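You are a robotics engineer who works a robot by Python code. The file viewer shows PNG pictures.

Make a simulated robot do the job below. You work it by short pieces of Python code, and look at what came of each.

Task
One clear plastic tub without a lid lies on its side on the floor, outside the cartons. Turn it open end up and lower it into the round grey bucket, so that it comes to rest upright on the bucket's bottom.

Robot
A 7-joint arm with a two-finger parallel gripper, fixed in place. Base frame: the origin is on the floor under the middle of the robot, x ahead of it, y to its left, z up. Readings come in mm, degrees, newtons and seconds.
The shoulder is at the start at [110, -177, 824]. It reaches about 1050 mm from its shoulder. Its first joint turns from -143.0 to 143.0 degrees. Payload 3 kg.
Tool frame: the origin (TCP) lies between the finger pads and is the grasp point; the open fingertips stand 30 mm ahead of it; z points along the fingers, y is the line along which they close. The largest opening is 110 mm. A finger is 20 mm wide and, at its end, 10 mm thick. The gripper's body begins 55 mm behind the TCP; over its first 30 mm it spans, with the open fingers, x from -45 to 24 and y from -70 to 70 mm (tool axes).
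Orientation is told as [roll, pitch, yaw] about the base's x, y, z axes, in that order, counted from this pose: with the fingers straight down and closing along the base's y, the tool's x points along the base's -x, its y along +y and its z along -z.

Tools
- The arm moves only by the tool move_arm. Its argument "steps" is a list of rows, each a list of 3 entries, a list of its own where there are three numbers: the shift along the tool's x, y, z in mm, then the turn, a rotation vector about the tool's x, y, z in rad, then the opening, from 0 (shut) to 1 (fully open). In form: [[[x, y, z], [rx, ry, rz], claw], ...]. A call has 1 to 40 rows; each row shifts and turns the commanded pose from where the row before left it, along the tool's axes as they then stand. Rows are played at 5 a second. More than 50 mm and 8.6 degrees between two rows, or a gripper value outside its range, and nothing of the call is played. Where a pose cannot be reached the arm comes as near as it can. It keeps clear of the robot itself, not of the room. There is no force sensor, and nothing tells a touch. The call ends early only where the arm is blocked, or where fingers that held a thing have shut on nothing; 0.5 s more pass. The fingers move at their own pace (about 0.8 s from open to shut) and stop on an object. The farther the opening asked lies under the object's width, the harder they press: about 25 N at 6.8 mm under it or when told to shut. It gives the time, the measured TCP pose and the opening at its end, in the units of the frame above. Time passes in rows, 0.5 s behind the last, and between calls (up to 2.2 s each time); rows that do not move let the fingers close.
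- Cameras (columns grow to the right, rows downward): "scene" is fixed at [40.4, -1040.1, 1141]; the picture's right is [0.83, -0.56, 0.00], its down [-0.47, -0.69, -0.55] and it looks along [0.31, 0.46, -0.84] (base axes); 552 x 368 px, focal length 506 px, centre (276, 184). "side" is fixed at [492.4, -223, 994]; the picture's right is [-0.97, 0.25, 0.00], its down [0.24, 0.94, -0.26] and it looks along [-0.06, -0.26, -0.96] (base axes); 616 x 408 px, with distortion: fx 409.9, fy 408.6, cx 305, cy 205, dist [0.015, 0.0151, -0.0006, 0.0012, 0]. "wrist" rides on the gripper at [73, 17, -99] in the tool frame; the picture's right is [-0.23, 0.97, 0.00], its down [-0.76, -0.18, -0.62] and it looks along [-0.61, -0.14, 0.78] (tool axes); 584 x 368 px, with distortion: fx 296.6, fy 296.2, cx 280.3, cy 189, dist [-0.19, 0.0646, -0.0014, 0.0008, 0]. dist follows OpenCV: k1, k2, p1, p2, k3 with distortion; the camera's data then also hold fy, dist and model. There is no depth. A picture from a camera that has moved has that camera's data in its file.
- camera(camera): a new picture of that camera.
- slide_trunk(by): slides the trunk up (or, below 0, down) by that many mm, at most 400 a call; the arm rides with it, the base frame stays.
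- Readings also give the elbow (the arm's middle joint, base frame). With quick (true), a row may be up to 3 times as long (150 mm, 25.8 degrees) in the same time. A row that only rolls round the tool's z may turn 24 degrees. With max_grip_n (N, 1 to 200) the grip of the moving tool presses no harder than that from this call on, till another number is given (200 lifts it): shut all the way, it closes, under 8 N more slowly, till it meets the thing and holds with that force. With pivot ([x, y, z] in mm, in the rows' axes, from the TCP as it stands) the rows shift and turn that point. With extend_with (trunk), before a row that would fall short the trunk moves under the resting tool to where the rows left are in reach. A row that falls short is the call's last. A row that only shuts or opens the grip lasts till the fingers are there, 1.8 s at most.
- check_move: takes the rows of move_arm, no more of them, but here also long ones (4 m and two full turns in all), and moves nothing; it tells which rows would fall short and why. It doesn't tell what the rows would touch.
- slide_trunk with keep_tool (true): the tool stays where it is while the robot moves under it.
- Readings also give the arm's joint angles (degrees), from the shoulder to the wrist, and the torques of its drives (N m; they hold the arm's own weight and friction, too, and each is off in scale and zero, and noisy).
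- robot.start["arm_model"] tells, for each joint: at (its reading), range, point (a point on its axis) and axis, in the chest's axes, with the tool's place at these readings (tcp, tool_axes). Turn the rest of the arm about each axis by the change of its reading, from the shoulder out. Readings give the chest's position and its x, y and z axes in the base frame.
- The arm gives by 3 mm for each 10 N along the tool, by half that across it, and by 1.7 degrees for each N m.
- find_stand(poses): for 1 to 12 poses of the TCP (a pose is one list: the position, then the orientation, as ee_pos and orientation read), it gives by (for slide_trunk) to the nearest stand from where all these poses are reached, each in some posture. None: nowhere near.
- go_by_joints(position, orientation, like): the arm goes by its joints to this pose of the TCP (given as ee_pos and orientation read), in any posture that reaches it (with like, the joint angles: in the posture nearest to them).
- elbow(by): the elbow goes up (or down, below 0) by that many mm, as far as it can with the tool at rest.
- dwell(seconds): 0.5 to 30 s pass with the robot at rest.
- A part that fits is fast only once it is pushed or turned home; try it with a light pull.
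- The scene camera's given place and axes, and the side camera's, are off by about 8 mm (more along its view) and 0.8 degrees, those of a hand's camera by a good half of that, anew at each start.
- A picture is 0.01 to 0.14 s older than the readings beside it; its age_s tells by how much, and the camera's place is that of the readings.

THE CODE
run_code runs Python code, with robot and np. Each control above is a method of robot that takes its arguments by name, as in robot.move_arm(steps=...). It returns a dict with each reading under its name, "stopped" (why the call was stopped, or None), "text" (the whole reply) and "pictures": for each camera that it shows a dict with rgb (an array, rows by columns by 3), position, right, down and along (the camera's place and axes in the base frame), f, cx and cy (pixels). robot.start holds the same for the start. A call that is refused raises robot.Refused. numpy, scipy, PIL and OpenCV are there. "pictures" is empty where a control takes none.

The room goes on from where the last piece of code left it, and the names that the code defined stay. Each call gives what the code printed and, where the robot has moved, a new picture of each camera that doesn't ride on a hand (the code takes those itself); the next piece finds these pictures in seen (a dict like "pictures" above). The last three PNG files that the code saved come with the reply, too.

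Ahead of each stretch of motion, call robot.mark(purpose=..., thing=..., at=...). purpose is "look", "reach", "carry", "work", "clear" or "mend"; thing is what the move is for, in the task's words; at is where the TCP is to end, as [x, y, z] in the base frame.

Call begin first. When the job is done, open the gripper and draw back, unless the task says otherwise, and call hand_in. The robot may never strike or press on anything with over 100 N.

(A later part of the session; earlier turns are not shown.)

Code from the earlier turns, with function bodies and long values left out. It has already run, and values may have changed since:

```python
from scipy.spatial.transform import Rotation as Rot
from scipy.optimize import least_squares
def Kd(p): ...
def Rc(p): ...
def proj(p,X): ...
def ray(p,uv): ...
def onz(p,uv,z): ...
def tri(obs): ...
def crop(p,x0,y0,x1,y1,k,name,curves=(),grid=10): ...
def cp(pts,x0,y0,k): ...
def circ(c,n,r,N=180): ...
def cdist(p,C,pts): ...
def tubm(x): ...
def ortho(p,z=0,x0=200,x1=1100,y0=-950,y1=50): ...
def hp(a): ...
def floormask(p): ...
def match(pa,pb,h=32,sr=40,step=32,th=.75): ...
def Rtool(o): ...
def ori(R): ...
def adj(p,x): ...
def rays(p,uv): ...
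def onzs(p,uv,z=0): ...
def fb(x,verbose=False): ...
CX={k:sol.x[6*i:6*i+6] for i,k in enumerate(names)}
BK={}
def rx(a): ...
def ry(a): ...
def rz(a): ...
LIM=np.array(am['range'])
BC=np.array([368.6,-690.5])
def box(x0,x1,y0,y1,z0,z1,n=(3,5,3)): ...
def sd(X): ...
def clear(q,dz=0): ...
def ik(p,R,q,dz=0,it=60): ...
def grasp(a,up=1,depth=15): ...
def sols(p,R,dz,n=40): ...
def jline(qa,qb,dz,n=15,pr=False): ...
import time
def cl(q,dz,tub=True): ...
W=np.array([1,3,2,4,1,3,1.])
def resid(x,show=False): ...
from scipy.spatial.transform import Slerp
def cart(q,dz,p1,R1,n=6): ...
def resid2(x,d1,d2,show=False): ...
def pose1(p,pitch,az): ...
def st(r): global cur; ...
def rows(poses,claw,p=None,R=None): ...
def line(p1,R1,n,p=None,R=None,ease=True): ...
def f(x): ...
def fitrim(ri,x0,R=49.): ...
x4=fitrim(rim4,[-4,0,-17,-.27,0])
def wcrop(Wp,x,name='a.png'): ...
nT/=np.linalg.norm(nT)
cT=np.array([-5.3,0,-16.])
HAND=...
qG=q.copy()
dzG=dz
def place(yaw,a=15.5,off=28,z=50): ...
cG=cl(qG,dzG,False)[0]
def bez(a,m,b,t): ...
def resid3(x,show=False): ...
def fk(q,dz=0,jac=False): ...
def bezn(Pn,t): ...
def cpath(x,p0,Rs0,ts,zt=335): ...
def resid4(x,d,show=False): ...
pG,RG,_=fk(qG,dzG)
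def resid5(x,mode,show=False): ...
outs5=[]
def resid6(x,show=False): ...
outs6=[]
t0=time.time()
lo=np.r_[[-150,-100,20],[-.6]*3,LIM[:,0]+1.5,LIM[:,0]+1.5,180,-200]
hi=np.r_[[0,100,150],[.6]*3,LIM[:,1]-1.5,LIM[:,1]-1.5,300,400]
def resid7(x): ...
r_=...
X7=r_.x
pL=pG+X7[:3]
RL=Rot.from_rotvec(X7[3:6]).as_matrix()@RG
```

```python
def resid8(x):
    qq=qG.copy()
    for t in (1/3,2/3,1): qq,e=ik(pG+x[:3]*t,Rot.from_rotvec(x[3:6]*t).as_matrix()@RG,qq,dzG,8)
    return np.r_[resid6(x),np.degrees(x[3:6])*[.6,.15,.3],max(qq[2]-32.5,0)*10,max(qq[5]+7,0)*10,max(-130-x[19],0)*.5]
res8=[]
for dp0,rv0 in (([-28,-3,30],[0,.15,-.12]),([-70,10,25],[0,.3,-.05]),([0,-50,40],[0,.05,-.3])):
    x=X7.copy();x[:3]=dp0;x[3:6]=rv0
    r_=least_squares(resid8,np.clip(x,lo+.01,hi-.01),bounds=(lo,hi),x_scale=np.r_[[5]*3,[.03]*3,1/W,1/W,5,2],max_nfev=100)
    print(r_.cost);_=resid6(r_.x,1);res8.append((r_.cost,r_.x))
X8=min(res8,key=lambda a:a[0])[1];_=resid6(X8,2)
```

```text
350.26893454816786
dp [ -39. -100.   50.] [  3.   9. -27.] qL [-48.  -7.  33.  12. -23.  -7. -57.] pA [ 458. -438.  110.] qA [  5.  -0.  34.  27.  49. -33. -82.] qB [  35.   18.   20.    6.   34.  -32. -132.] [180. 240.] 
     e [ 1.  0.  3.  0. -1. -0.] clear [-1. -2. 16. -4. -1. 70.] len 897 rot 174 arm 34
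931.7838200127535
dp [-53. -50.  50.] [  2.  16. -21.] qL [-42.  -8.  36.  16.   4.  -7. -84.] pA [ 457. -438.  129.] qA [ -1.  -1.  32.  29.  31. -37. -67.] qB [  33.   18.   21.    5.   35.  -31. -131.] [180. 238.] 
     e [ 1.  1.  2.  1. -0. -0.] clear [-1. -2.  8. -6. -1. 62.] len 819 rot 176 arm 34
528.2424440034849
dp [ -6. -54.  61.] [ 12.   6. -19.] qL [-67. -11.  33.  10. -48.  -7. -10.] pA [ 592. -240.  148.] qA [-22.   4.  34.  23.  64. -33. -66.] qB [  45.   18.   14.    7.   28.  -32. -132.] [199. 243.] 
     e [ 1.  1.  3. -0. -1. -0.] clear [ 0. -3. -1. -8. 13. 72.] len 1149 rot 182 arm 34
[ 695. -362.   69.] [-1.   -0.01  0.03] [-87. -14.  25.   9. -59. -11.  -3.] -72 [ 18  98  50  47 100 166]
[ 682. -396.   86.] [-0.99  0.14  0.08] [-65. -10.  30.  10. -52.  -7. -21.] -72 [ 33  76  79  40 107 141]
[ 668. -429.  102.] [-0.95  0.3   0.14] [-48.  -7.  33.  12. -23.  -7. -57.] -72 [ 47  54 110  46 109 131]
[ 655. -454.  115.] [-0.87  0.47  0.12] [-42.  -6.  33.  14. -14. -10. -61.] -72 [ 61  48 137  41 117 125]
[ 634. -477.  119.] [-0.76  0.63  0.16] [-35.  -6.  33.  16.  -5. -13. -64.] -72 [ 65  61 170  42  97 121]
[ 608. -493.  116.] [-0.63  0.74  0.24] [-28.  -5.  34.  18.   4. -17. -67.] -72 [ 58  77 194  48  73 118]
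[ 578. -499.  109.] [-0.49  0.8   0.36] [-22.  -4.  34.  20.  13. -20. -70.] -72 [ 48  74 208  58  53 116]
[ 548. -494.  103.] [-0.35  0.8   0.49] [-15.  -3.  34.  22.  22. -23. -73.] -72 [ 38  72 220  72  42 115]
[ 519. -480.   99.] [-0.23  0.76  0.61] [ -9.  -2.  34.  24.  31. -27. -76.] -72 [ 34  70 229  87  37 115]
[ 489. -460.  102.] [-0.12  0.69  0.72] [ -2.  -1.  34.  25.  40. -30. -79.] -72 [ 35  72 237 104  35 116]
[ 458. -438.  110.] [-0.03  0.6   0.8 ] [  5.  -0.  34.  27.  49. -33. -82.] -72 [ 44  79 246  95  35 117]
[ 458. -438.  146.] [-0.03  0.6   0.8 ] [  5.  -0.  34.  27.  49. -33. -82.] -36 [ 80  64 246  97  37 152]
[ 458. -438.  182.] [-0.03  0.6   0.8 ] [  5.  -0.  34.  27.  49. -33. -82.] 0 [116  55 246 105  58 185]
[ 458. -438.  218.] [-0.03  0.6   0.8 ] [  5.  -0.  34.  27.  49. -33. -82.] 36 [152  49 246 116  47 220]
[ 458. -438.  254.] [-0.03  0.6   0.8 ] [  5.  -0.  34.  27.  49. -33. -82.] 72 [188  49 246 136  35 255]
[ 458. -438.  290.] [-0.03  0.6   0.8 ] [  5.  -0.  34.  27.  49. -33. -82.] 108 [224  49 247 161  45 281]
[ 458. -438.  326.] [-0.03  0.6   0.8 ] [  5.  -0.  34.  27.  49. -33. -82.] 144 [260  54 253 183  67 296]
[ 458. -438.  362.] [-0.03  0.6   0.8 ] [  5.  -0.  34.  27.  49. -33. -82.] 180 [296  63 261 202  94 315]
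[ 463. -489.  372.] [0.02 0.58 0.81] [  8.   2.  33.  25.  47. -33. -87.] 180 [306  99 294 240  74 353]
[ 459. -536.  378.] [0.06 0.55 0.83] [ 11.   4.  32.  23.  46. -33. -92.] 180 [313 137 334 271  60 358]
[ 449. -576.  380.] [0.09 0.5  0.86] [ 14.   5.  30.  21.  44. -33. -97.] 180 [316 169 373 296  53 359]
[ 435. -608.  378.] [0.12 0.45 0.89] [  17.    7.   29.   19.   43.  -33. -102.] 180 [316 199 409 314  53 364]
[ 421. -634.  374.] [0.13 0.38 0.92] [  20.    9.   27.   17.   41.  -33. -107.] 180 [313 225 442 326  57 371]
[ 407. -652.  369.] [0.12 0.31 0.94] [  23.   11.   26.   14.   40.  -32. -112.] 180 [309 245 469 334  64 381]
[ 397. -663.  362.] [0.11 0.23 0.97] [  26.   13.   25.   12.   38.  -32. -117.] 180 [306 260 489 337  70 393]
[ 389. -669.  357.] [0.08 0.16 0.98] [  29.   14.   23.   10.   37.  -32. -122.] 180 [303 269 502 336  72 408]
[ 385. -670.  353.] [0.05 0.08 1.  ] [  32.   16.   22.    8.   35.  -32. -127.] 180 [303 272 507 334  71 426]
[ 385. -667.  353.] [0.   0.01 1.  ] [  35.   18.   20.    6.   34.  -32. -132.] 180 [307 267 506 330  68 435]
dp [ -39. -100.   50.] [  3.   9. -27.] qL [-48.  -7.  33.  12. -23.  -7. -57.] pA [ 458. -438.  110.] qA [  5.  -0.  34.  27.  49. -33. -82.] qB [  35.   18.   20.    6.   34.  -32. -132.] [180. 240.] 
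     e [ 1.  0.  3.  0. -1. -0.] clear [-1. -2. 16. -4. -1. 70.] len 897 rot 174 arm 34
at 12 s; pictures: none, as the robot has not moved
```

```python
def resid9(x,qL,show=False,d0=None):
    d0=dzG if d0 is None else d0
    qA,qB,d,yaw=x[0:7],x[7:14],x[14],x[15]
    C=[];need=[];p,R,_=fk(qL,d0);Ps=[p];Rs=[R]
    def add(qq,dd,nd):
        c,p,R=cl(qq,dd,False);C.append(c);need.append(nd);Ps.append(p);Rs.append(R)
        if show>1: print(np.round(p),np.round(R@nT,2),np.round(qq),round(dd),c.astype(int))
    N=np.r_[40,55,50,50,55,45.]
    for t in np.linspace(0,1,11)[1:]: add(qL+(qA-qL)*t,d0,N)
    n0=len(Ps)
    for t in np.linspace(0,1,10)[1:]: add(qA,d0+(d-d0)*t,N)
    for t in np.linspace(0,1,11)[1:]: add(qA+(qB-qA)*t,d,N-[0,0,0,0,10,0])
    pt,Rt=place(yaw,z=350);e=np.r_[Ps[-1]-pt,200*Rot.from_matrix(Rt@Rs[-1].T).as_rotvec()]
    C=np.array(C);arm=(sd(fk(qB,d-300)[2][8:14])['bucket']-47).min()
    L=np.linalg.norm(np.diff(Ps,axis=0),axis=1).sum();A=np.degrees(np.linalg.norm(np.diff(Rs,axis=0),axis=(1,2)).sum()/2**.5)
    if show: print('qL',np.round(qL),'pA',np.round(Ps[n0-1]),'qA',np.round(qA),'qB',np.round(qB),np.round(x[14:]),'\n     e',np.round(e),'clear',C.min(0).round(),'len',round(L),'rot',round(A),'arm',round(arm))
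    return np.r_[np.maximum(need-C,0).ravel(),e*.6,max(40-arm,0),np.diff(Ps,axis=0).ravel()*.1,np.diff(Rs,axis=0).ravel()*12,L*.01,max(-130-qB[6],0)*.5]
lo9=np.r_[LIM[:,0]+2,LIM[:,0]+2,200,-200];hi9=np.r_[LIM[:,1]-2,LIM[:,1]-2,300,400]
opts=[]
for dp0,rv0 in (([-30,-5,35],[0,9,-8]),([-35,-30,48],[0,11,-15]),([-38,-50,50],[0,12,-20]),([-40,-70,50],[0,11,-23]),([-45,-90,50],[0,10,-27]),([-50,-70,35],[0,12,-25])):
    o=cart(qG,dzG,pG+dp0,Rot.from_rotvec(np.radians(rv0)).as_matrix()@RG,8);qL=o[-1][0]
    r_=least_squares(resid9,np.clip((X7[6:]+X8[6:])/2,lo9+.01,hi9-.01),args=(qL,),bounds=(lo9,hi9),x_scale=np.r_[1/W,1/W,5,2],max_nfev=80)
    print(dp0,rv0,round(r_.cost),np.min([cl(a,dzG,False)[0] for a,_ in o],0).round());_=resid9(r_.x,qL,1);opts.append(r_.x)
```

```text
[-30, -5, 35] [0, 9, -8] 1363 [  6.  74.  26.  46. 102. 161.]
qL [-65. -12.  33.  12. -51.  -6. -23.] pA [ 462. -401.  207.] qA [  28.    5.   34.   29.   86.  -35. -158.] qB [  42.   18.   16.    7.   29.  -32. -134.] [200. 244.] 
     e [ 1.  1.  5.  1. -1.  0.] clear [ 31.  49.  66.  24.  50. 113.] len 1074 rot 239 arm 38
[-35, -30, 48] [0, 11, -15] 925 [  7.  56.  28.  41. 102. 139.]
qL [-54. -10.  35.  14. -24.  -6. -53.] pA [ 479. -365.  116.] qA [ -3.  -0.  34.  29.  48. -35. -83.] qB [  41.   18.   16.    7.   29.  -32. -138.] [200. 249.] 
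     e [-1.  4.  7. -0. -1.  0.] clear [ 32.  45.  74.  33.  57. 116.] len 861 rot 153 arm 40
[-38, -50, 50] [0, 12, -20] 437 [  8.  52.  30.  37. 103. 132.]
qL [-55. -10.  36.  14. -12.  -7. -61.] pA [ 466. -417.  189.] qA [  20.    4.   34.   32.   63.  -37. -122.] qB [  40.   18.   17.    6.   31.  -31. -133.] [200. 242.] 
     e [ 0.  1.  4.  1. -0.  0.] clear [ 35.  49. 101.  39.  55. 118.] len 911 rot 168 arm 38
[-40, -70, 50] [0, 11, -23] 393 [  8.  51.  31.  36. 102. 129.]
qL [-53. -10.  35.  13. -14.  -7. -62.] pA [ 460. -418.  175.] qA [  18.    3.   34.   31.   62.  -37. -118.] qB [  41.   18.   17.    6.   30.  -31. -133.] [200. 242.] 
     e [ 1.  1.  4.  1. -1.  0.] clear [ 36.  48. 116.  40.  54. 117.] len 889 rot 164 arm 39
[-45, -90, 50] [0, 10, -27] 380 [  8.  53.  33.  32. 102. 124.]
qL [-50.  -9.  34.  13. -14.  -8. -64.] pA [ 452. -421.  169.] qA [  19.    3.   34.   31.   62.  -37. -113.] qB [  41.   18.   17.    6.   30.  -31. -133.] [200. 241.] 
     e [ 1.  1.  4.  1. -1.  0.] clear [ 37.  49. 133.  40.  54. 116.] len 878 rot 159 arm 39
[-50, -70, 35] [0, 12, -25] 743 [  6.  65.  32.  26. 103. 121.]
qL [-52.  -9.  34.  14. -12.  -8. -65.] pA [ 470. -419.  178.] qA [  16.    3.   34.   31.   60.  -37. -124.] qB [  41.   18.   16.    6.   30.  -31. -133.] [201. 242.] 
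     e [ 1.  1.  4.  1. -1.  0.] clear [ 32.  51. 119.  33.  51. 115.] len 864 rot 164 arm 39
at 12 s; pictures: none, as the robot has not moved
```

```python
T=np.array(cur['ee_pos']);RT=Rtool(cur['orientation'])
for dp0,rv0 in (([-38,-50,57],[0,12,-19]),([-40,-35,56],[0,13,-17]),([-36,-65,57],[2,11,-21])):
    dp0=np.array(dp0,float);ts=np.linspace(0,1,10)[1:];ts=.5*ts+.5*ts*ts*(3-2*ts)
    rel=[(bezn([np.zeros(3),np.array([-14,-10,32.]),dp0],t),Rot.from_rotvec(np.radians(rv0)*t*(.7+.3*t)).as_matrix()) for t in ts]
    qq=qG.copy()
    for d_,R_ in rel:
        qq,e=ik(pG+d_,R_@RG,qq,dzG);print(np.round(pG+d_),np.round(qq),round(e,1),cl(qq,dzG,False)[0].astype(int))
    r_=least_squares(resid9,opts[3],args=(qq,),bounds=(lo9,hi9),x_scale=np.r_[1/W,1/W,5,2],max_nfev=80);print(r_.cost);_=resid9(r_.x,qq,1)
    steps=rows([(T+d_,R_@RT) for d_,R_ in rel],0)
    print(robot.check_move(steps=steps)['text'])
```

```text
[ 706. -331.   57.] [-104.  -15.   20.    7.  -64.  -14.    7.] 0.0 [  5 116  25  52 103 174]
[ 703. -333.   63.] [-98. -15.  22.   8. -62. -13.   4.] 0.0 [ 12 108  28  52 102 175]
[ 699. -338.   70.] [-91. -15.  25.   9. -60. -11.  -1.] 0.0 [ 20  98  33  52 102 175]
[ 694. -343.   78.] [-83. -14.  28.  10. -58. -10.  -7.] 0.0 [ 26  88  39  51 104 171]
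[ 689. -350.   86.] [-73. -12.  31.  11. -55.  -8. -15.] 0.0 [ 33  77  46  48 108 163]
[ 683. -358.   93.] [-62. -10.  32.  11. -51.  -6. -27.] 0.0 [ 39  67  54  45 113 149]
[ 678. -366.  100.] [-52.  -8.  33.  13. -36.  -5. -47.] 0.0 [ 45  57  63  44 117 139]
[ 673. -373.  105.] [-54. -10.  35.  14. -20.  -6. -55.] 0.0 [ 49  50  70  55 116 156]
[ 670. -379.  109.] [-51. -10.  36.  14. -11.  -6. -66.] 0.0 [ 52  44  76  58 118 153]
406.6456095685542
qL [-51. -10.  36.  14. -11.  -6. -66.] pA [ 460. -407.  183.] qA [  31.    2.   33.   33.   68.  -32. -118.] qB [  38.   17.   18.    6.   33.  -31. -132.] [200. 241.] 
     e [-0.  2.  5.  2.  0.  0.] clear [ 38.  46. 105.  43.  54. 113.] len 956 rot 161 arm 38
every row is in reach
[ 706. -331.   57.] [-104.  -15.   20.    8.  -64.  -14.    7.] 0.0 [  5 116  25  52 102 174]
[ 702. -333.   63.] [-98. -15.  22.   8. -62. -13.   4.] 0.0 [ 12 108  28  53 101 177]
[ 698. -336.   70.] [-91. -15.  25.   9. -60. -11.  -1.] 0.0 [ 19  98  32  53 101 177]
[ 693. -340.   78.] [-83. -14.  28.  10. -58. -10.  -6.] 0.0 [ 26  88  37  53 103 174]
[ 688. -345.   86.] [-73. -13.  31.  11. -55.  -8. -14.] 0.0 [ 32  77  44  50 107 167]
[ 682. -351.   93.] [-62. -10.  33.  12. -50.  -6. -26.] 0.0 [ 38  67  50  46 113 152]
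[ 676. -356.   99.] [-53.  -9.  34.  13. -35.  -5. -48.] 0.0 [ 43  58  57  46 118 144]
[ 671. -360.  104.] [-56. -11.  36.  14. -18.  -6. -55.] 0.0 [ 47  50  63  56 118 163]
[ 668. -364.  108.] [-48.  -9.  36.  15.  -7.  -6. -73.] 0.0 [ 50  45  68  55 122 149]
408.46733524310497
qL [-48.  -9.  36.  15.  -7.  -6. -73.] pA [ 462. -388.  182.] qA [  32.    2.   32.   34.   69.  -32. -105.] qB [  38.   17.   18.    6.   33.  -31. -131.] [200. 240.] 
     e [-0.  2.  5.  2.  0.  0.] clear [ 38.  46.  96.  44.  55. 108.] len 965 rot 155 arm 38
every row is in reach
[ 706. -331.   57.] [-104.  -15.   20.    7.  -64.  -14.    7.] 0.0 [  5 116  25  51 103 173]
[ 703. -334.   63.] [-98. -15.  22.   8. -62. -13.   4.] 0.0 [ 12 108  28  51 102 175]
[ 699. -339.   70.] [-91. -15.  25.   9. -60. -11.  -1.] 0.0 [ 20  99  33  51 102 174]
[ 694. -346.   78.] [-83. -14.  28.  10. -58. -10.  -6.] 0.0 [ 27  89  40  50 104 170]
[ 689. -355.   86.] [-74. -12.  30.  10. -55.  -8. -13.] 0.0 [ 33  78  48  48 106 163]
[ 684. -365.   93.] [-63. -10.  32.  11. -51.  -7. -24.] 0.0 [ 40  68  58  46 110 150]
[ 679. -376.  100.] [-53.  -8.  33.  12. -41.  -5. -41.] 0.0 [ 45  58  68  45 114 138]
[ 675. -386.  105.] [-53.  -9.  34.  13. -25.  -6. -52.] 0.0 [ 50  51  77  53 113 147]
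[ 672. -394.  109.] [-54. -10.  36.  13. -15.  -7. -56.] 0.0 [ 53  45  85  61 112 158]
388.91874439261755
qL [-54. -10.  36.  13. -15.  -7. -56.] pA [ 460. -419.  179.] qA [  26.    3.   34.   32.   66.  -34. -120.] qB [  39.   18.   17.    6.   31.  -31. -132.] [200. 241.] 
     e [ 0.  2.  5.  1. -0.  0.] clear [ 36.  45. 113.  43.  55. 116.] len 929 rot 166 arm 38
every row is in reach
at 12 s; pictures: scene, side
```

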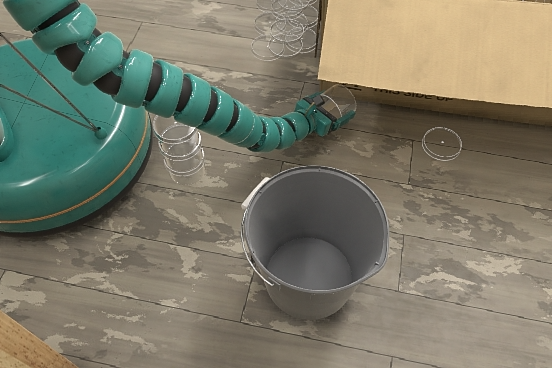

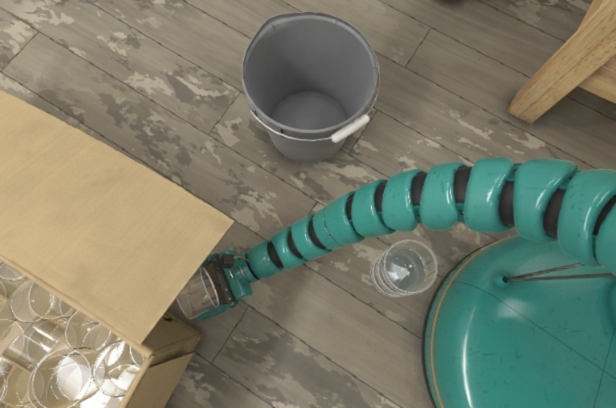

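```python
dp0=np.array([-35,-65,55.]);rv0=[2,10.5,-21];ts=np.linspace(0,1,11)[1:];ts=.5*ts+.5*ts*ts*(3-2*ts)
rel=[(bezn([np.zeros(3),np.array([-14,-10,32.]),dp0],t),Rot.from_rotvec(np.radians(rv0)*t*(.7+.3*t)).as_matrix()) for t in ts]
robot.mark(purpose='carry',thing='clear plastic tub, into the round grey bucket',at=[float(v) for v in np.round(place(241)[0])])
r=robot.move_arm(steps=rows([(T+d_,R_@RT) for d_,R_ in rel],0));q,dz=st(r)
W6=robot.camera(camera='wrist')['pictures']['wrist'];wcrop(W6,x4)
```

```text
time: 14.2
ee_pos: [671.6, -397.2, 105.5]
orientation: [-4.8, 64.5, 164.0]
finger_gap: 97.1
joint angles: [-51.1, -9.0, 34.8, 13.2, -19.1, -6.2, -57.4]
joint torques: [-0.29, 1.13, 8.14, 0.55, -0.88, -0.63, -0.27]
elbow: [283.2, -377.9, 322.0]
joints allow a turn about the tool's z of: [170.0, -150.0]
trunk travel left (down, up): [-59.0, 831.0]
chest position: [0.2, -1.5, 666.4]
chest axes: [[1.0, -0.0002, -0.0011], [0.0002, 1.0, 0.0022], [0.0011, -0.0022, 1.0]] None
fk [ 672.3 -396.   106.5] {'floor': 51, 'flap': 48, 'carton': 85, 'stack': 54, 'bucket': 112, 'base': 146, 'tub': 0}
at 14 s; pictures: scene, side, a.png
```

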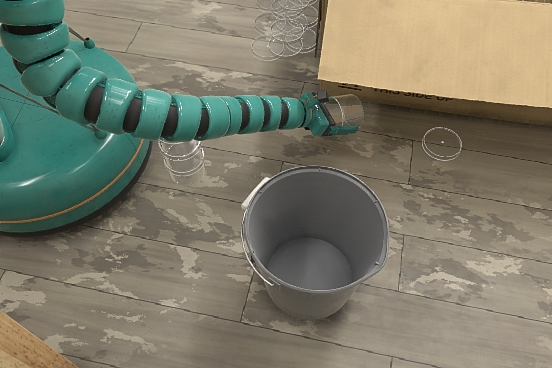

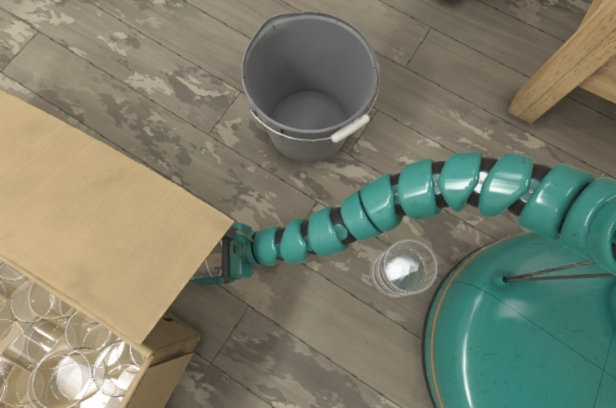

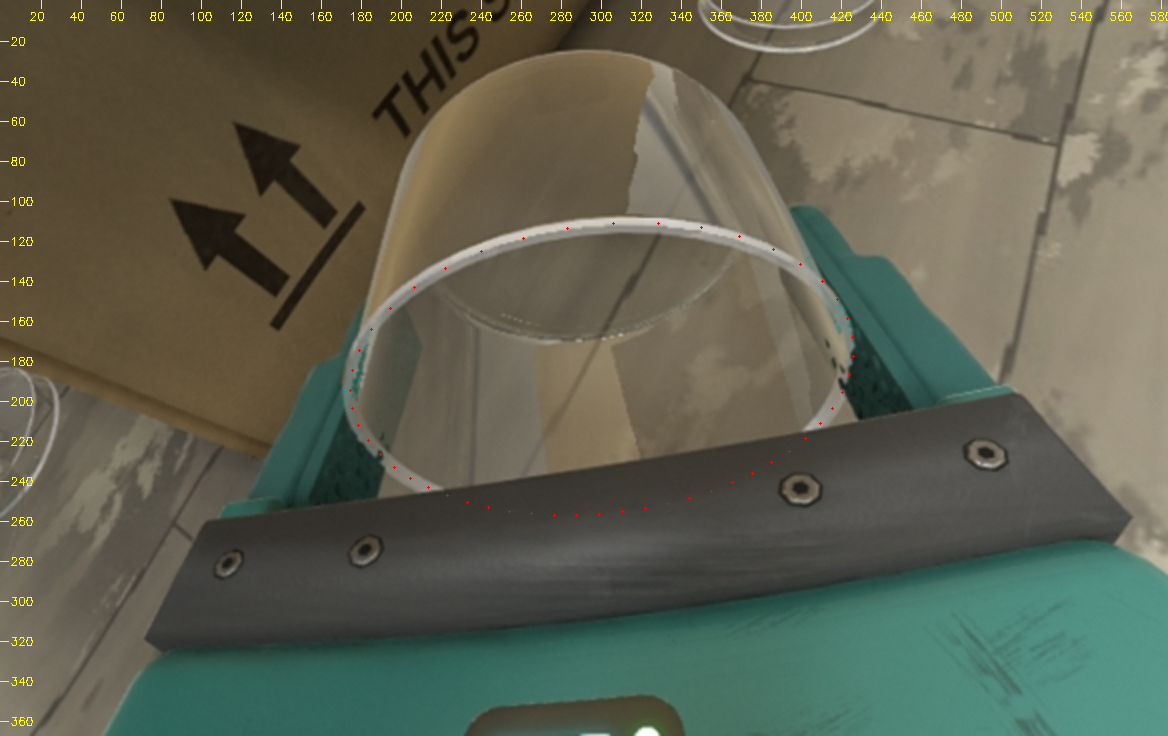

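```python
qL=q.copy();dzG=dz
cands=[]
for x in (opts[3],opts[1],X8[6:],X7[6:]):
    r_=least_squares(resid9,np.clip(x,lo9+.01,hi9-.01),args=(qL,),bounds=(lo9,hi9),x_scale=np.r_[1/W,1/W,5,2],max_nfev=120);print(r_.cost);_=resid9(r_.x,qL,1);cands.append((r_.cost,r_.x))
X9=min(cands,key=lambda a:a[0])[1];_=resid9(X9,qL,2)
qA=X9[:7];pA,RA,_,J=fk(qA,dz,True);nv=np.linalg.svd(J)[2][-1];print(np.round(nv,2))
for k in (-15,-6,0,6,15):
    qq,e=ik(pA,RA,np.clip(qA+nv*k,*LIM.T),dz);C=np.array([cl(qL+(qq-qL)*t,dz,False)[0] for t in np.linspace(0,1,40)]);print(k,np.round(qq),C.min(0).round())
```

```text
399.9653838767339
qL [-51.  -9.  35.  13. -19.  -6. -57.] pA [ 463. -393.  163.] qA [  22.    2.   34.   31.   68.  -34. -108.] qB [  41.   18.   17.    6.   30.  -31. -132.] [200. 241.] 
     e [ 1.  1.  4.  1. -1.  0.] clear [ 38.  44. 111.  43.  54. 114.] len 939 rot 162 arm 38
370.2516328955779
qL [-51.  -9.  35.  13. -19.  -6. -57.] pA [ 453. -403.  159.] qA [ 18.   3.  34.  31.  64. -36. -61.] qB [  39.   18.   17.    6.   32.  -31. -131.] [200. 239.] 
     e [ 0.  1.  4.  1. -0.  0.] clear [ 39.  44. 110.  43.  54. 115.] len 915 rot 154 arm 39
373.2985545192704
qL [-51.  -9.  35.  13. -19.  -6. -57.] pA [ 453. -409.  147.] qA [ 15.   2.  34.  30.  59. -36. -61.] qB [  40.   18.   17.    6.   31.  -31. -131.] [200. 239.] 
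     e [ 1.  1.  3.  0. -0. -0.] clear [ 38.  44. 109.  43.  55. 115.] len 889 rot 153 arm 39
435.2332355432503
qL [-51.  -9.  35.  13. -19.  -6. -57.] pA [ 515. -308.  169.] qA [ 12.   2.  34.  31.  71. -31. -69.] qB [  40.   18.   17.    6.   31.  -31. -131.] [201. 240.] 
     e [ 1.  2.  5.  1. -0.  0.] clear [ 37.  47. 101.  42.  70. 116.] len 1002 rot 156 arm 38
[ 660. -419.  114.] [-0.91  0.38  0.15] [-44.  -8.  35.  15. -11.  -9. -58.] -73 [ 59  43 110  45 119 138]
[ 642. -441.  116.] [-0.81  0.55  0.19] [-37.  -7.  35.  17.  -3. -12. -58.] -73 [ 60  54 138  43 114 131]
[ 620. -457.  113.] [-0.69  0.67  0.27] [-30.  -6.  35.  18.   6. -15. -58.] -73 [ 54  76 166  46  89 124]
[ 596. -466.  109.] [-0.55  0.74  0.39] [-24.  -4.  34.  20.  14. -18. -59.] -73 [ 46  70 181  55  73 120]
[ 572. -466.  105.] [-0.41  0.76  0.51] [-17.  -3.  34.  22.  22. -21. -59.] -73 [ 40  66 194  69  64 117]
[ 549. -458.  105.] [-0.29  0.72  0.63] [-10.  -2.  34.  24.  31. -24. -60.] -73 [ 38  65 205  85  61 115]
[ 527. -445.  110.] [-0.18  0.66  0.73] [ -3.  -1.  34.  25.  39. -27. -60.] -73 [ 44  62 213 101  59 115]
[ 505. -430.  122.] [-0.09  0.58  0.81] [  4.   0.  34.  27.  47. -30. -60.] -73 [ 56  63 221 118  56 115]
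[ 481. -415.  138.] [-0.01  0.5   0.87] [ 11.   1.  34.  29.  56. -33. -61.] -73 [ 74  67 230 105  54 117]
[ 453. -403.  159.] [0.07 0.43 0.9 ] [ 18.   3.  34.  31.  64. -36. -61.] -73 [ 97  75 244  84  55 120]
[ 453. -403.  189.] [0.07 0.43 0.9 ] [ 18.   3.  34.  31.  64. -36. -61.] -43 [127  64 244  88  68 149]
[ 453. -403.  219.] [0.07 0.43 0.9 ] [ 18.   3.  34.  31.  64. -36. -61.] -12 [157  58 244 102  80 179]
[ 453. -403.  250.] [0.07 0.43 0.9 ] [ 18.   3.  34.  31.  64. -36. -61.] 18 [188  54 244 109  70 208]
[ 453. -403.  280.] [0.07 0.43 0.9 ] [ 18.   3.  34.  31.  64. -36. -61.] 48 [218  54 246 116  70 238]
[ 453. -403.  310.] [0.07 0.43 0.9 ] [ 18.   3.  34.  31.  64. -36. -61.] 79 [248  55 248 129  80 267]
[ 453. -403.  341.] [0.07 0.43 0.9 ] [ 18.   3.  34.  31.  64. -36. -61.] 109 [279  57 254 148  97 277]
[ 453. -403.  371.] [0.07 0.43 0.9 ] [ 18.   3.  34.  31.  64. -36. -61.] 139 [309  72 263 170 119 288]
[ 453. -403.  401.] [0.07 0.43 0.9 ] [ 18.   3.  34.  31.  64. -36. -61.] 170 [339  94 275 195 143 301]
[ 453. -403.  432.] [0.07 0.43 0.9 ] [ 18.   3.  34.  31.  64. -36. -61.] 200 [370 115 290 220 169 317]
[ 467. -460.  442.] [0.05 0.41 0.91] [ 20.   4.  32.  28.  61. -36. -68.] 200 [381 121 319 256 154 363]
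[ 471. -515.  448.] [0.04 0.39 0.92] [ 22.   6.  31.  26.  57. -35. -75.] 200 [387 147 355 289 140 384]
[ 465. -564.  448.] [0.04 0.36 0.93] [ 24.   7.  29.  23.  54. -35. -82.] 200 [388 177 391 317 129 386]
[ 454. -605.  443.] [0.03 0.33 0.95] [ 26.   9.  27.  21.  51. -34. -89.] 200 [384 206 425 338 121 390]
[ 440. -638.  433.] [0.03 0.29 0.96] [ 29.  10.  26.  18.  48. -34. -96.] 200 [375 231 455 352 113 396]
[ 425. -661.  418.] [0.03 0.24 0.97] [  31.   12.   24.   16.   45.  -33. -103.] 200 [362 251 478 359 105 404]
[ 411. -675.  402.] [0.02 0.19 0.98] [  33.   13.   22.   13.   41.  -33. -110.] 200 [347 265 495 359  97 415]
[ 399. -679.  384.] [0.02 0.13 0.99] [  35.   15.   21.   11.   38.  -32. -117.] 200 [332 272 505 353  89 427]
[ 391. -676.  368.] [0.01 0.07 1.  ] [  37.   16.   19.    8.   35.  -31. -124.] 200 [319 272 509 343  81 441]
[ 385. -666.  354.] [0.   0.01 1.  ] [  39.   18.   17.    6.   32.  -31. -131.] 200 [308 267 506 330  69 435]
qL [-51.  -9.  35.  13. -19.  -6. -57.] pA [ 453. -403.  159.] qA [ 18.   3.  34.  31.  64. -36. -61.] qB [  39.   18.   17.    6.   32.  -31. -131.] [200. 239.] 
     e [ 0.  1.  4.  1. -0.  0.] clear [ 39.  44. 110.  43.  54. 115.] len 915 rot 154 arm 39
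[-0.36 -0.03  0.47 -0.08  0.72  0.21  0.28]
-15 [ 22.   3.  28.  32.  54. -39. -65.] [17. 49. 86. 30. 55. 93.]
-6 [ 20.   3.  31.  31.  59. -38. -63.] [ 28.  47.  86.  38.  55. 106.]
0 [ 18.   3.  34.  31.  64. -36. -61.] [ 39.  44.  86.  43.  54. 115.]
6 [ 16.   2.  36.  30.  67. -36. -60.] [ 46.  41.  86.  47.  54. 121.]
15 [ 16.   2.  36.  30.  67. -36. -60.] [ 46.  41.  86.  47.  54. 121.]
at 14 s; pictures: none, as the robot has not moved
```

```python
r=robot.go_by_joints(position=pA.tolist(),orientation=ori(RA).tolist(),like=qA.tolist());q,dz=st(r)
W7=robot.camera(camera='wrist')['pictures']['wrist'];wcrop(W7,x4)
```

```text
time: 18.9
ee_pos: [453.2, -402.7, 158.2]
orientation: [-4.7, 9.9, 70.9]
finger_gap: 97.1
joint angles: [19.5, 2.7, 31.8, 31.2, 60.6, -37.5, -61.8]
joint torques: [-0.2, 7.34, 2.25, 2.12, -0.84, -0.04, -0.34]
elbow: [234.5, -396.0, 374.9]
trunk travel left (down, up): [-59.0, 831.0]
chest position: [0.1, -1.4, 666.0]
chest axes: [[1.0, 0.0, -0.0009], [0.0, 1.0, 0.0021], [0.0009, -0.0021, 1.0]] None
fk [ 453.4 -402.   160.6] {'floor': 98, 'flap': 75, 'carton': 242, 'stack': 84, 'bucket': 57, 'base': 112, 'tub': 187}
at 19 s; pictures: scene, side, a.png
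```

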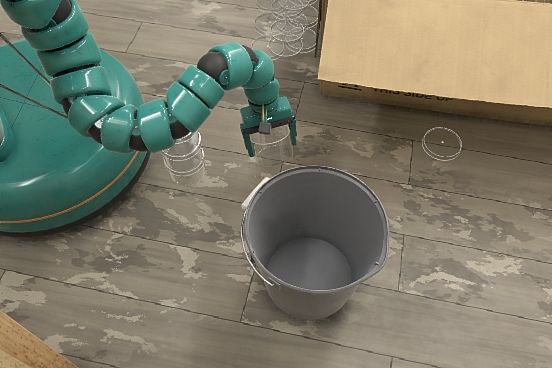

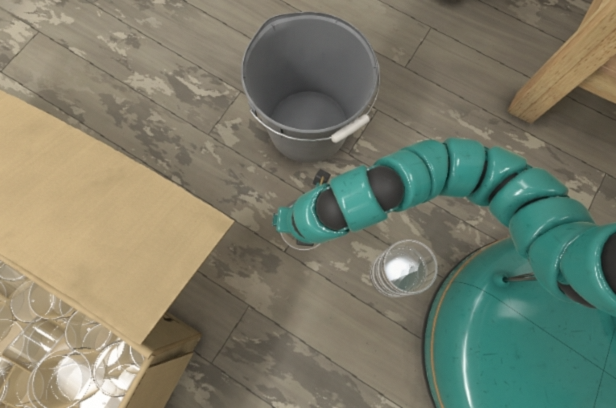

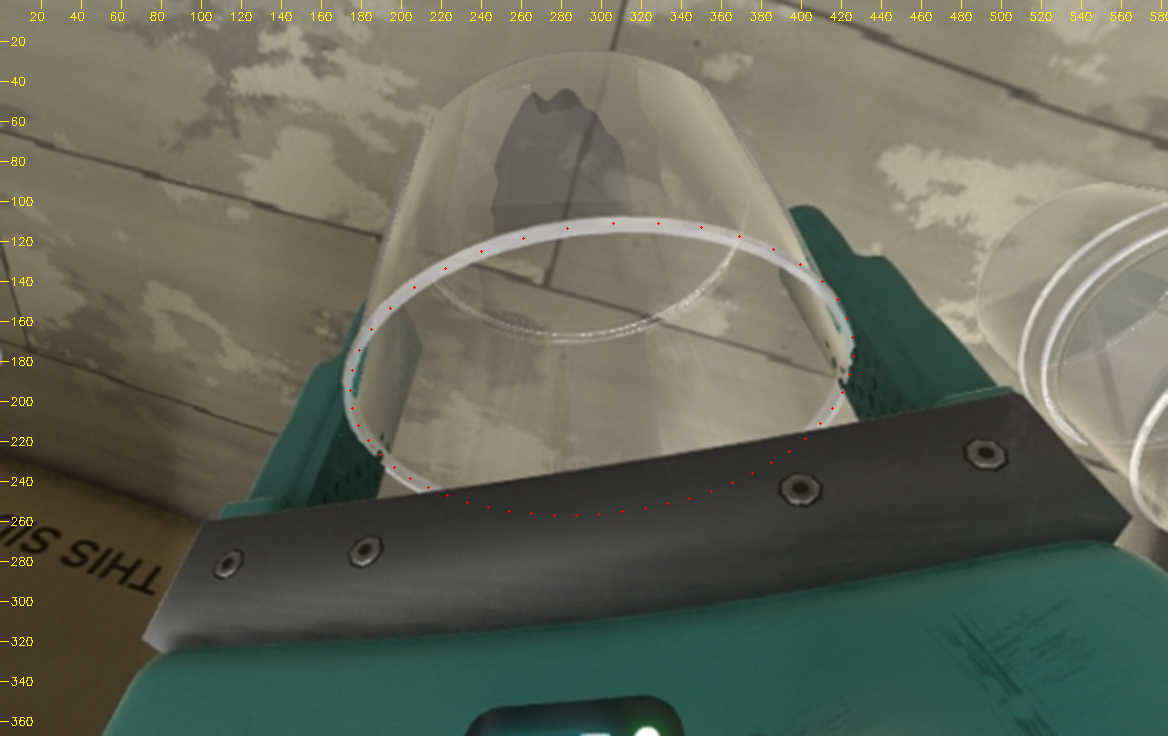

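```python
qA=q.copy();dA=dz
def place2(yaw,ox,oy,z,a=15.8):
    p,R=place(yaw,a=a,off=ox,z=z);return p+R[:,1]*(2-oy),R
for ox in (22,26,30,34):
    print(ox,[round(float(sd(HAND[:-24]@place2(220,ox,oy,51)[1].T+place2(220,ox,oy,51)[0])['bucket'].min()),1) for oy in (0,3,6,9)])
def arc(d,yaw,zt,n=14):
    p0,Rs0,_=fk(qA,d);pe,Re=place2(yaw,30,4,zt);sl=Slerp([0,1],Rot.from_matrix([Rs0,Re]))
    ts=np.linspace(0,1,n+1)[1:];ts=np.clip(.4*ts+.6*ts*ts*(3-2*ts),0,1)
    return [(bezn([p0,np.r_[(p0*.15+pe*.85)[:2],p0[2]+5],pe],t),sl(t).as_matrix()) for t in ts]
for d,zt in ((130,310),(160,330)):
  for yaw in (160,190,220,240):
    qq=qA.copy();C=[];E=0;mar=99
    for p,R in arc(d,yaw,zt):
        qq,e=ik(p,R,qq,d);E=max(E,e);C.append(cl(qq,d,False)[0]);mar=min(mar,np.minimum(qq-LIM[:,0],LIM[:,1]-qq).min())
    pts=fk(qq,d-(zt-51))[2];A=np.vstack([pts[7:15],(pts[7:14]+pts[8:15])/2])
    print(d,yaw,np.round(qq),round(E,1),round(mar,1),np.min(C,0).round(),'arm',(sd(A)['bucket']-47).min().round())
crop(adj(seen['scene'],CX['scene']),200,40,330,180,7,'c.png',curves=[(HAND@Rtool(cur['orientation']).T+cur['ee_pos'],(255,0,0))])
```

```text
22 [6.1, 7.0, 8.0, 8.8]
26 [9.8, 10.8, 11.8, 12.6]
30 [13.5, 14.6, 15.5, 13.5]
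34 [17.2, 16.2, 13.8, 11.3]
130 160 [ 21.  12.  29.   9.  55. -26. -47.] 0.0 2.0 [265.  78. 277. 172.  34. 294.] arm 8.0
130 190 [ 23.  15.  28.   6.  52. -28. -83.] 0.0 2.0 [265.  76. 276. 172.  32. 294.] arm 17.0
130 220 [  28.   18.   25.    5.   42.  -30. -115.] 0.0 2.0 [265.  75. 274. 172.  31. 294.] arm 30.0
130 240 [  31.   19.   22.    4.   34.  -31. -134.] 0.0 2.1 [265.  75. 274. 171.  30. 293.] arm 36.0
160 160 [ 21.  12.  29.   8.  55. -26. -48.] 0.0 2.0 [285.  97. 288. 194.  56. 306.] arm 11.0
160 190 [ 23.  15.  27.   6.  51. -28. -85.] 0.0 2.0 [285.  96. 286. 195.  56. 306.] arm 21.0
160 220 [  29.   18.   24.    4.   40.  -29. -116.] 0.0 2.0 [285.  95. 285. 194.  55. 306.] arm 35.0
160 240 [  33.   19.   21.    4.   32.  -31. -135.] 0.0 2.1 [285.  94. 285. 194.  53. 306.] arm 41.0
at 19 s; pictures: c.png
```

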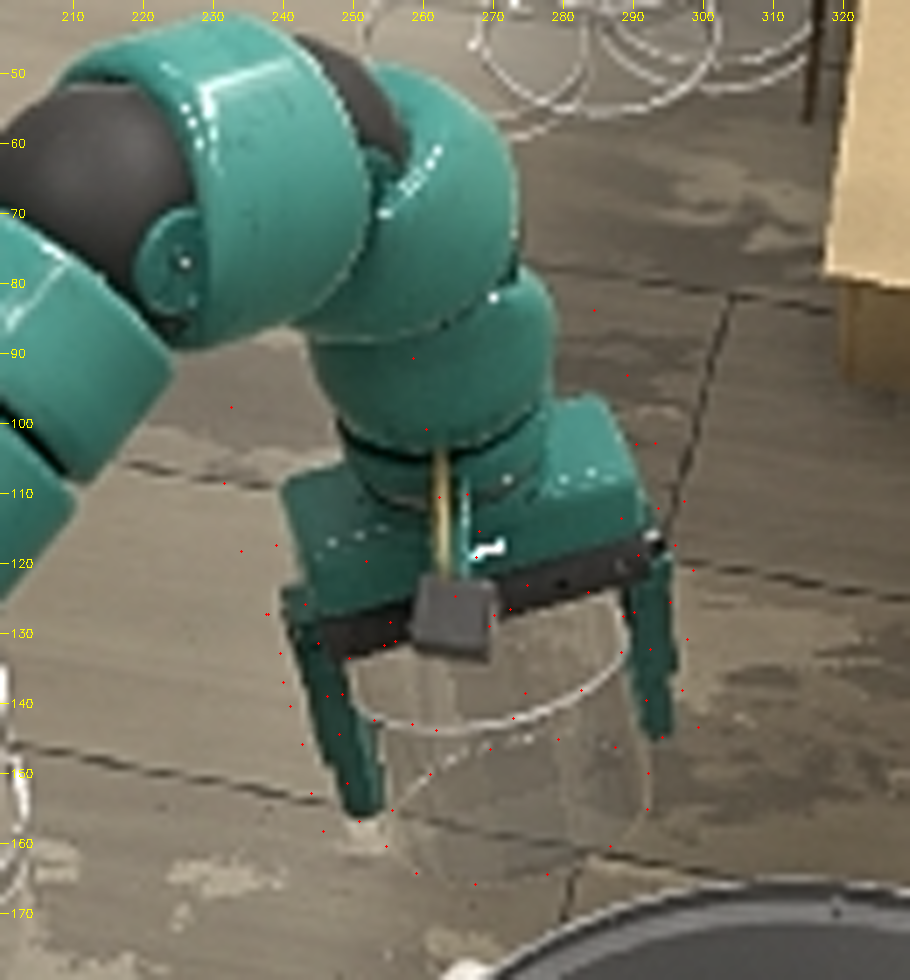

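```python
pF,RF_=place2(240,29,3,51)
robot.mark(purpose='carry',thing='clear plastic tub, into the round grey bucket',at=[float(v) for v in np.round(pF)])
print(np.min([cl(qA,d,False)[0] for d in np.linspace(dA,160,20)],0).round())
r=robot.slide_trunk(by=233);q,dz=st(r)
p0=np.array(cur['ee_pos']);Rs0=Rtool(cur['orientation']);pe,Re=place2(240,29,3,330);sl=Slerp([0,1],Rot.from_matrix([Rs0,Re]))
ts=np.linspace(0,1,15)[1:];ts=np.clip(.4*ts+.6*ts*ts*(3-2*ts),0,1)
steps=rows([(bezn([p0,np.r_[(p0*.3+pe*.7)[:2],p0[2]],pe],t),sl(t).as_matrix()) for t in ts],0)
ck=robot.check_move(steps=steps)['text'];print(ck)
if ck.startswith('every row') and r['stopped'] is None and p0[2]>380:
    r=robot.move_arm(steps=steps);q,dz=st(r)
print(pe,ori(Re))
W8=robot.camera(camera='wrist')['pictures']['wrist'];wcrop(W8,x4)
```

```text
[ 99.  54. 243.  85.  57. 112.]
time: 22.4
ee_pos: [453.0, -403.5, 392.1]
orientation: [-4.6, 9.8, 70.9]
finger_gap: 97.1
joint angles: [19.0, 2.7, 32.4, 31.1, 61.6, -37.3, -61.5]
joint torques: [0.03, 7.49, 2.53, 1.46, -0.8, 0.14, -0.28]
elbow: [234.2, -396.3, 607.8]
trunk travel left (down, up): [-292.0, 598.0]
chest position: [0.1, -1.9, 898.6]
chest axes: [[1.0, 0.0, -0.0009], [0.0, 1.0, 0.0022], [0.0009, -0.0022, 1.0]] None
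fk [ 453.5 -401.6  393.6] {'floor': 331, 'flap': 87, 'carton': 270, 'stack': 188, 'bucket': 138, 'base': 297, 'tub': 318}
every row is in reach
time: 25.7
ee_pos: [384.8, -666.7, 329.8]
orientation: [0.0, -15.6, 60.0]
finger_gap: 97.1
joint angles: [32.2, 18.3, 21.9, 4.9, 34.9, -31.3, -133.6]
joint torques: [0.01, 11.76, 3.75, 3.36, 0.32, -0.16, -0.21]
elbow: [282.7, -525.1, 633.6]
joints allow a turn about the tool's z of: [310.0, -40.0]
trunk travel left (down, up): [-292.0, 598.0]
chest position: [1.5, -1.9, 899.7]
chest axes: [[1.0, 0.0001, -0.0011], [-0.0001, 1.0, 0.0031], [0.0011, -0.0031, 1.0]] None
fk [ 384.2 -665.   332.2] {'floor': 286, 'flap': 266, 'carton': 504, 'stack': 321, 'bucket': 56, 'base': 429, 'tub': 432}
[ 385.69807621 -666.88526329  330.        ] [  0.  -15.8  60. ]
at 26 s; pictures: scene, side, a.png
```

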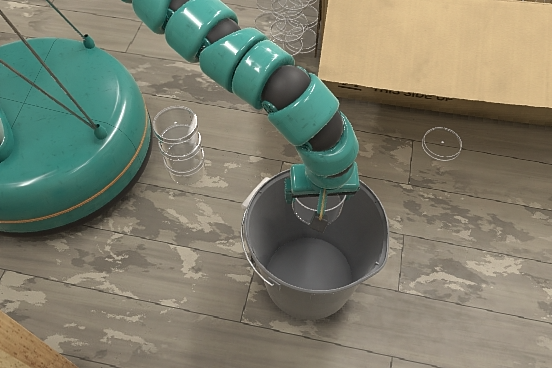

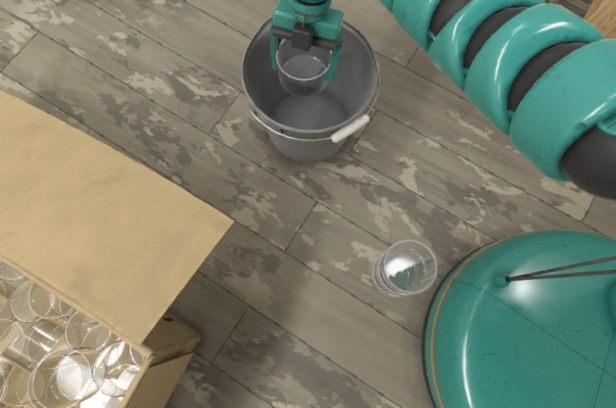

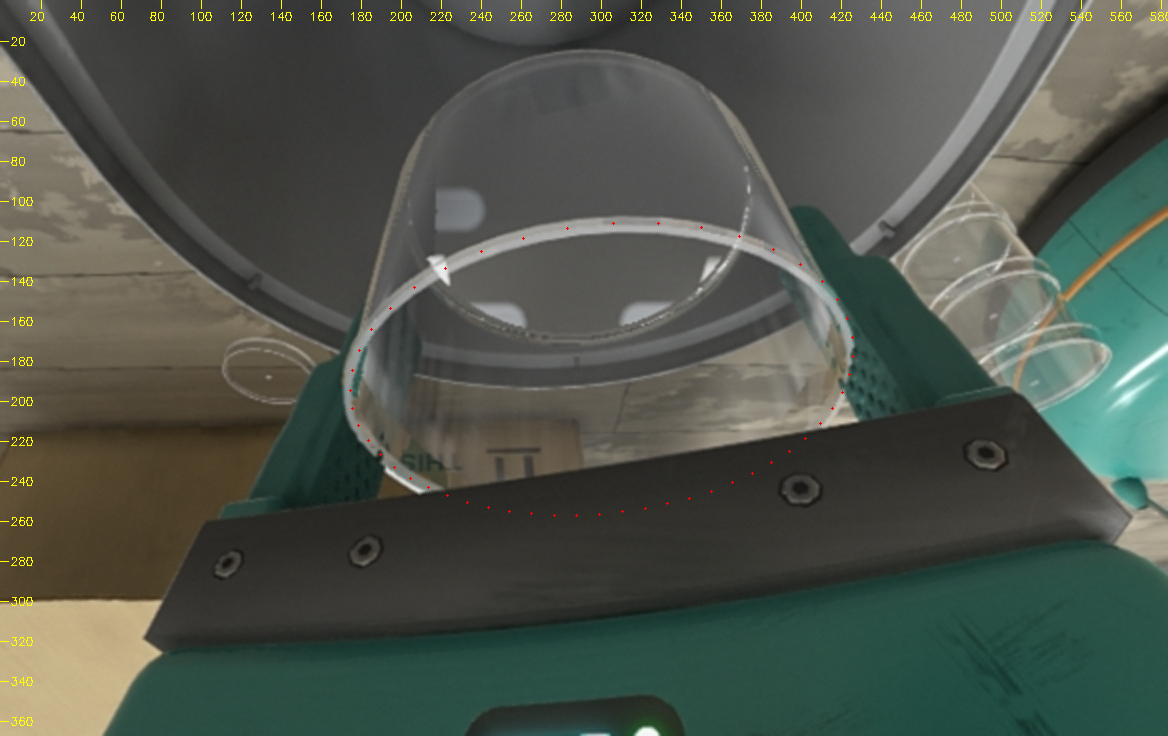

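```python
W8a=adj(W8,CX['wrist']);T=np.array(cur['ee_pos']);RT=Rtool(cur['orientation'])
wr=cp([(3,45),(60,135),(130,220),(200,280),(300,338),(430,379),(540,387),(650,380),(760,355),(930,232),(1000,145),(1060,50)],0,0,2)
f=lambda x:cdist(W8a,circ([x[0],x[1],263],[0,0,1],137.3,720)[ (circ([x[0],x[1],263],[0,0,1],137.3,720)-W8a['position'])@W8a['along']>100],wr)
s_=least_squares(f,BC);print(s_.x,s_.fun.std())
crop(W8a,0,0,584,260,2,'a.png',curves=[(circ(BK['rim'][:3],[0,0,1],BK['rim'][3]),(255,0,0)),(circ(BK['bot'][:3],[0,0,1],BK['bot'][3]),(0,255,0))],grid=20)
H=HAND@RT.T+T
crop(adj(seen['side'],CX['side']),240,0,380,120,7,'b.png',curves=[(H,(255,0,0))])
crop(adj(seen['scene'],CX['scene']),260,120,390,260,7,'c.png',curves=[(H,(255,0,0))])
print([cl(q,dz-k,False)[0].astype(int).tolist() for k in (100,150,200,250,280)])
```

```text
[ 370.03537393 -693.91196153] 2.024361793425453
[[186, 266, 504, 305, 39, 338], [136, 270, 488, 271, 30, 292], [86, 282, 472, 223, 22, 247], [36, 273, 460, 177, 17, 202], [6, 266, 455, 149, 14, 175]]
at 26 s; pictures: a.png, b.png, c.png
```

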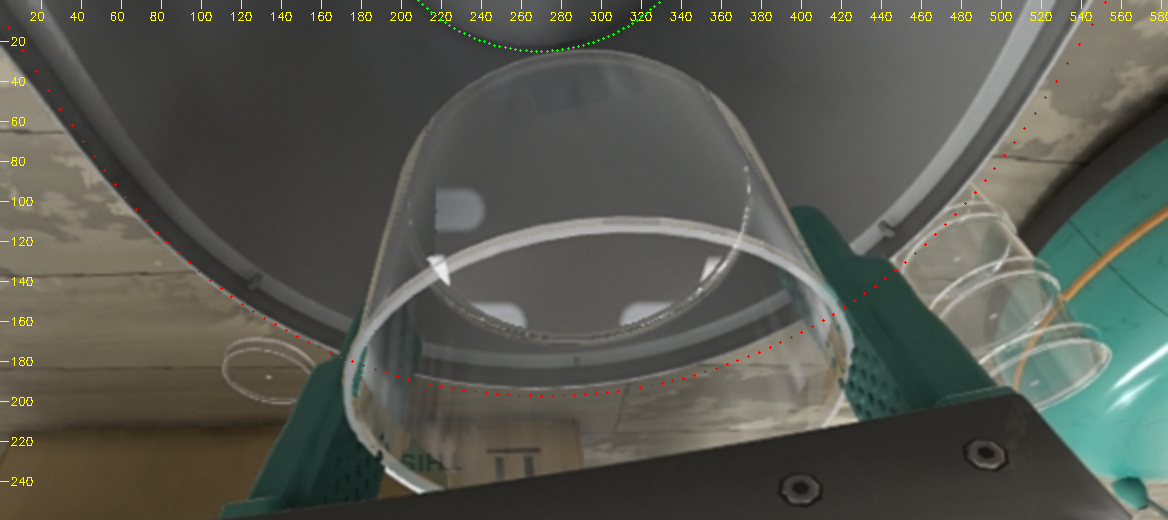

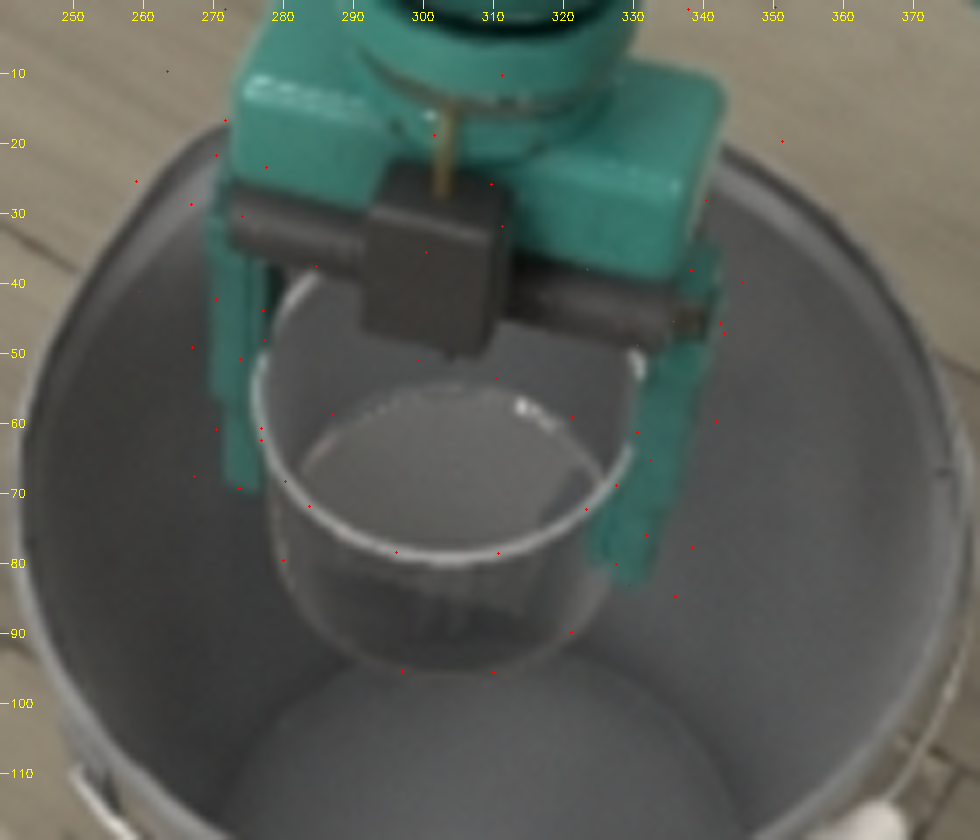

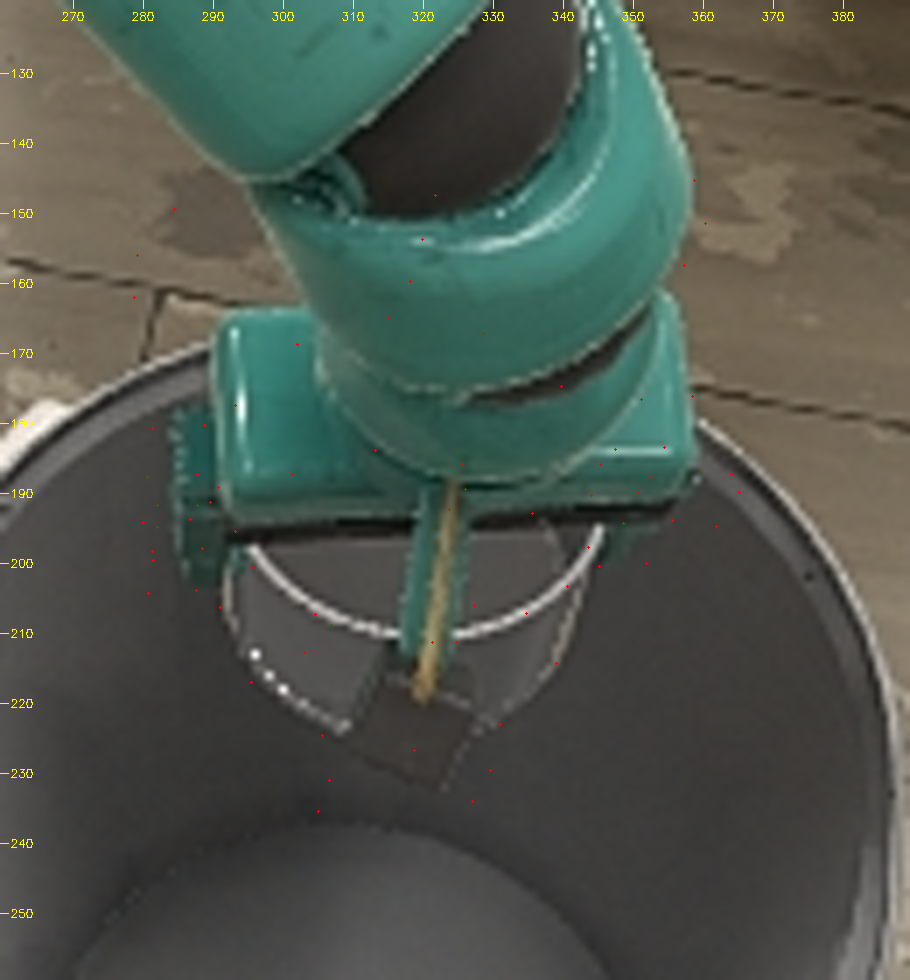

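```python
r8=cur
r=robot.slide_trunk(by=-260);q,dz=st(r);r9=r
W9=robot.camera(camera='wrist')['pictures']['wrist'];W9a=adj(W9,CX['wrist'])
T=np.array(cur['ee_pos']);RT=Rtool(cur['orientation'])
crop(W9a,0,0,584,368,2,'a.png',curves=[(circ(BK['bot'][:3],[0,0,1],BK['bot'][3],70),(0,255,0)),(circ(T+RT@cT,RT@nT,49,40),(255,0,0))],grid=20)
```

```text
time: 29.7
ee_pos: [385.1, -668.0, 70.9]
orientation: [0.1, -15.6, 60.0]
finger_gap: 97.1
joint angles: [32.0, 18.8, 21.9, 4.2, 33.9, -31.0, -134.5]
joint torques: [0.32, 11.76, 3.65, 3.66, 0.34, -0.26, -0.31]
elbow: [290.3, -527.1, 378.7]
trunk travel left (down, up): [-32.0, 858.0]
chest position: [0.7, -2.1, 639.8]
chest axes: [[1.0, 0.0, -0.0011], [0.0, 1.0, 0.003], [0.0011, -0.003, 1.0]] None
fk [ 384.1 -664.5   71.9] {'floor': 26, 'flap': 269, 'carton': 456, 'stack': 173, 'bucket': 16, 'base': 198, 'tub': 372}
at 30 s; pictures: scene, side, a.png
```

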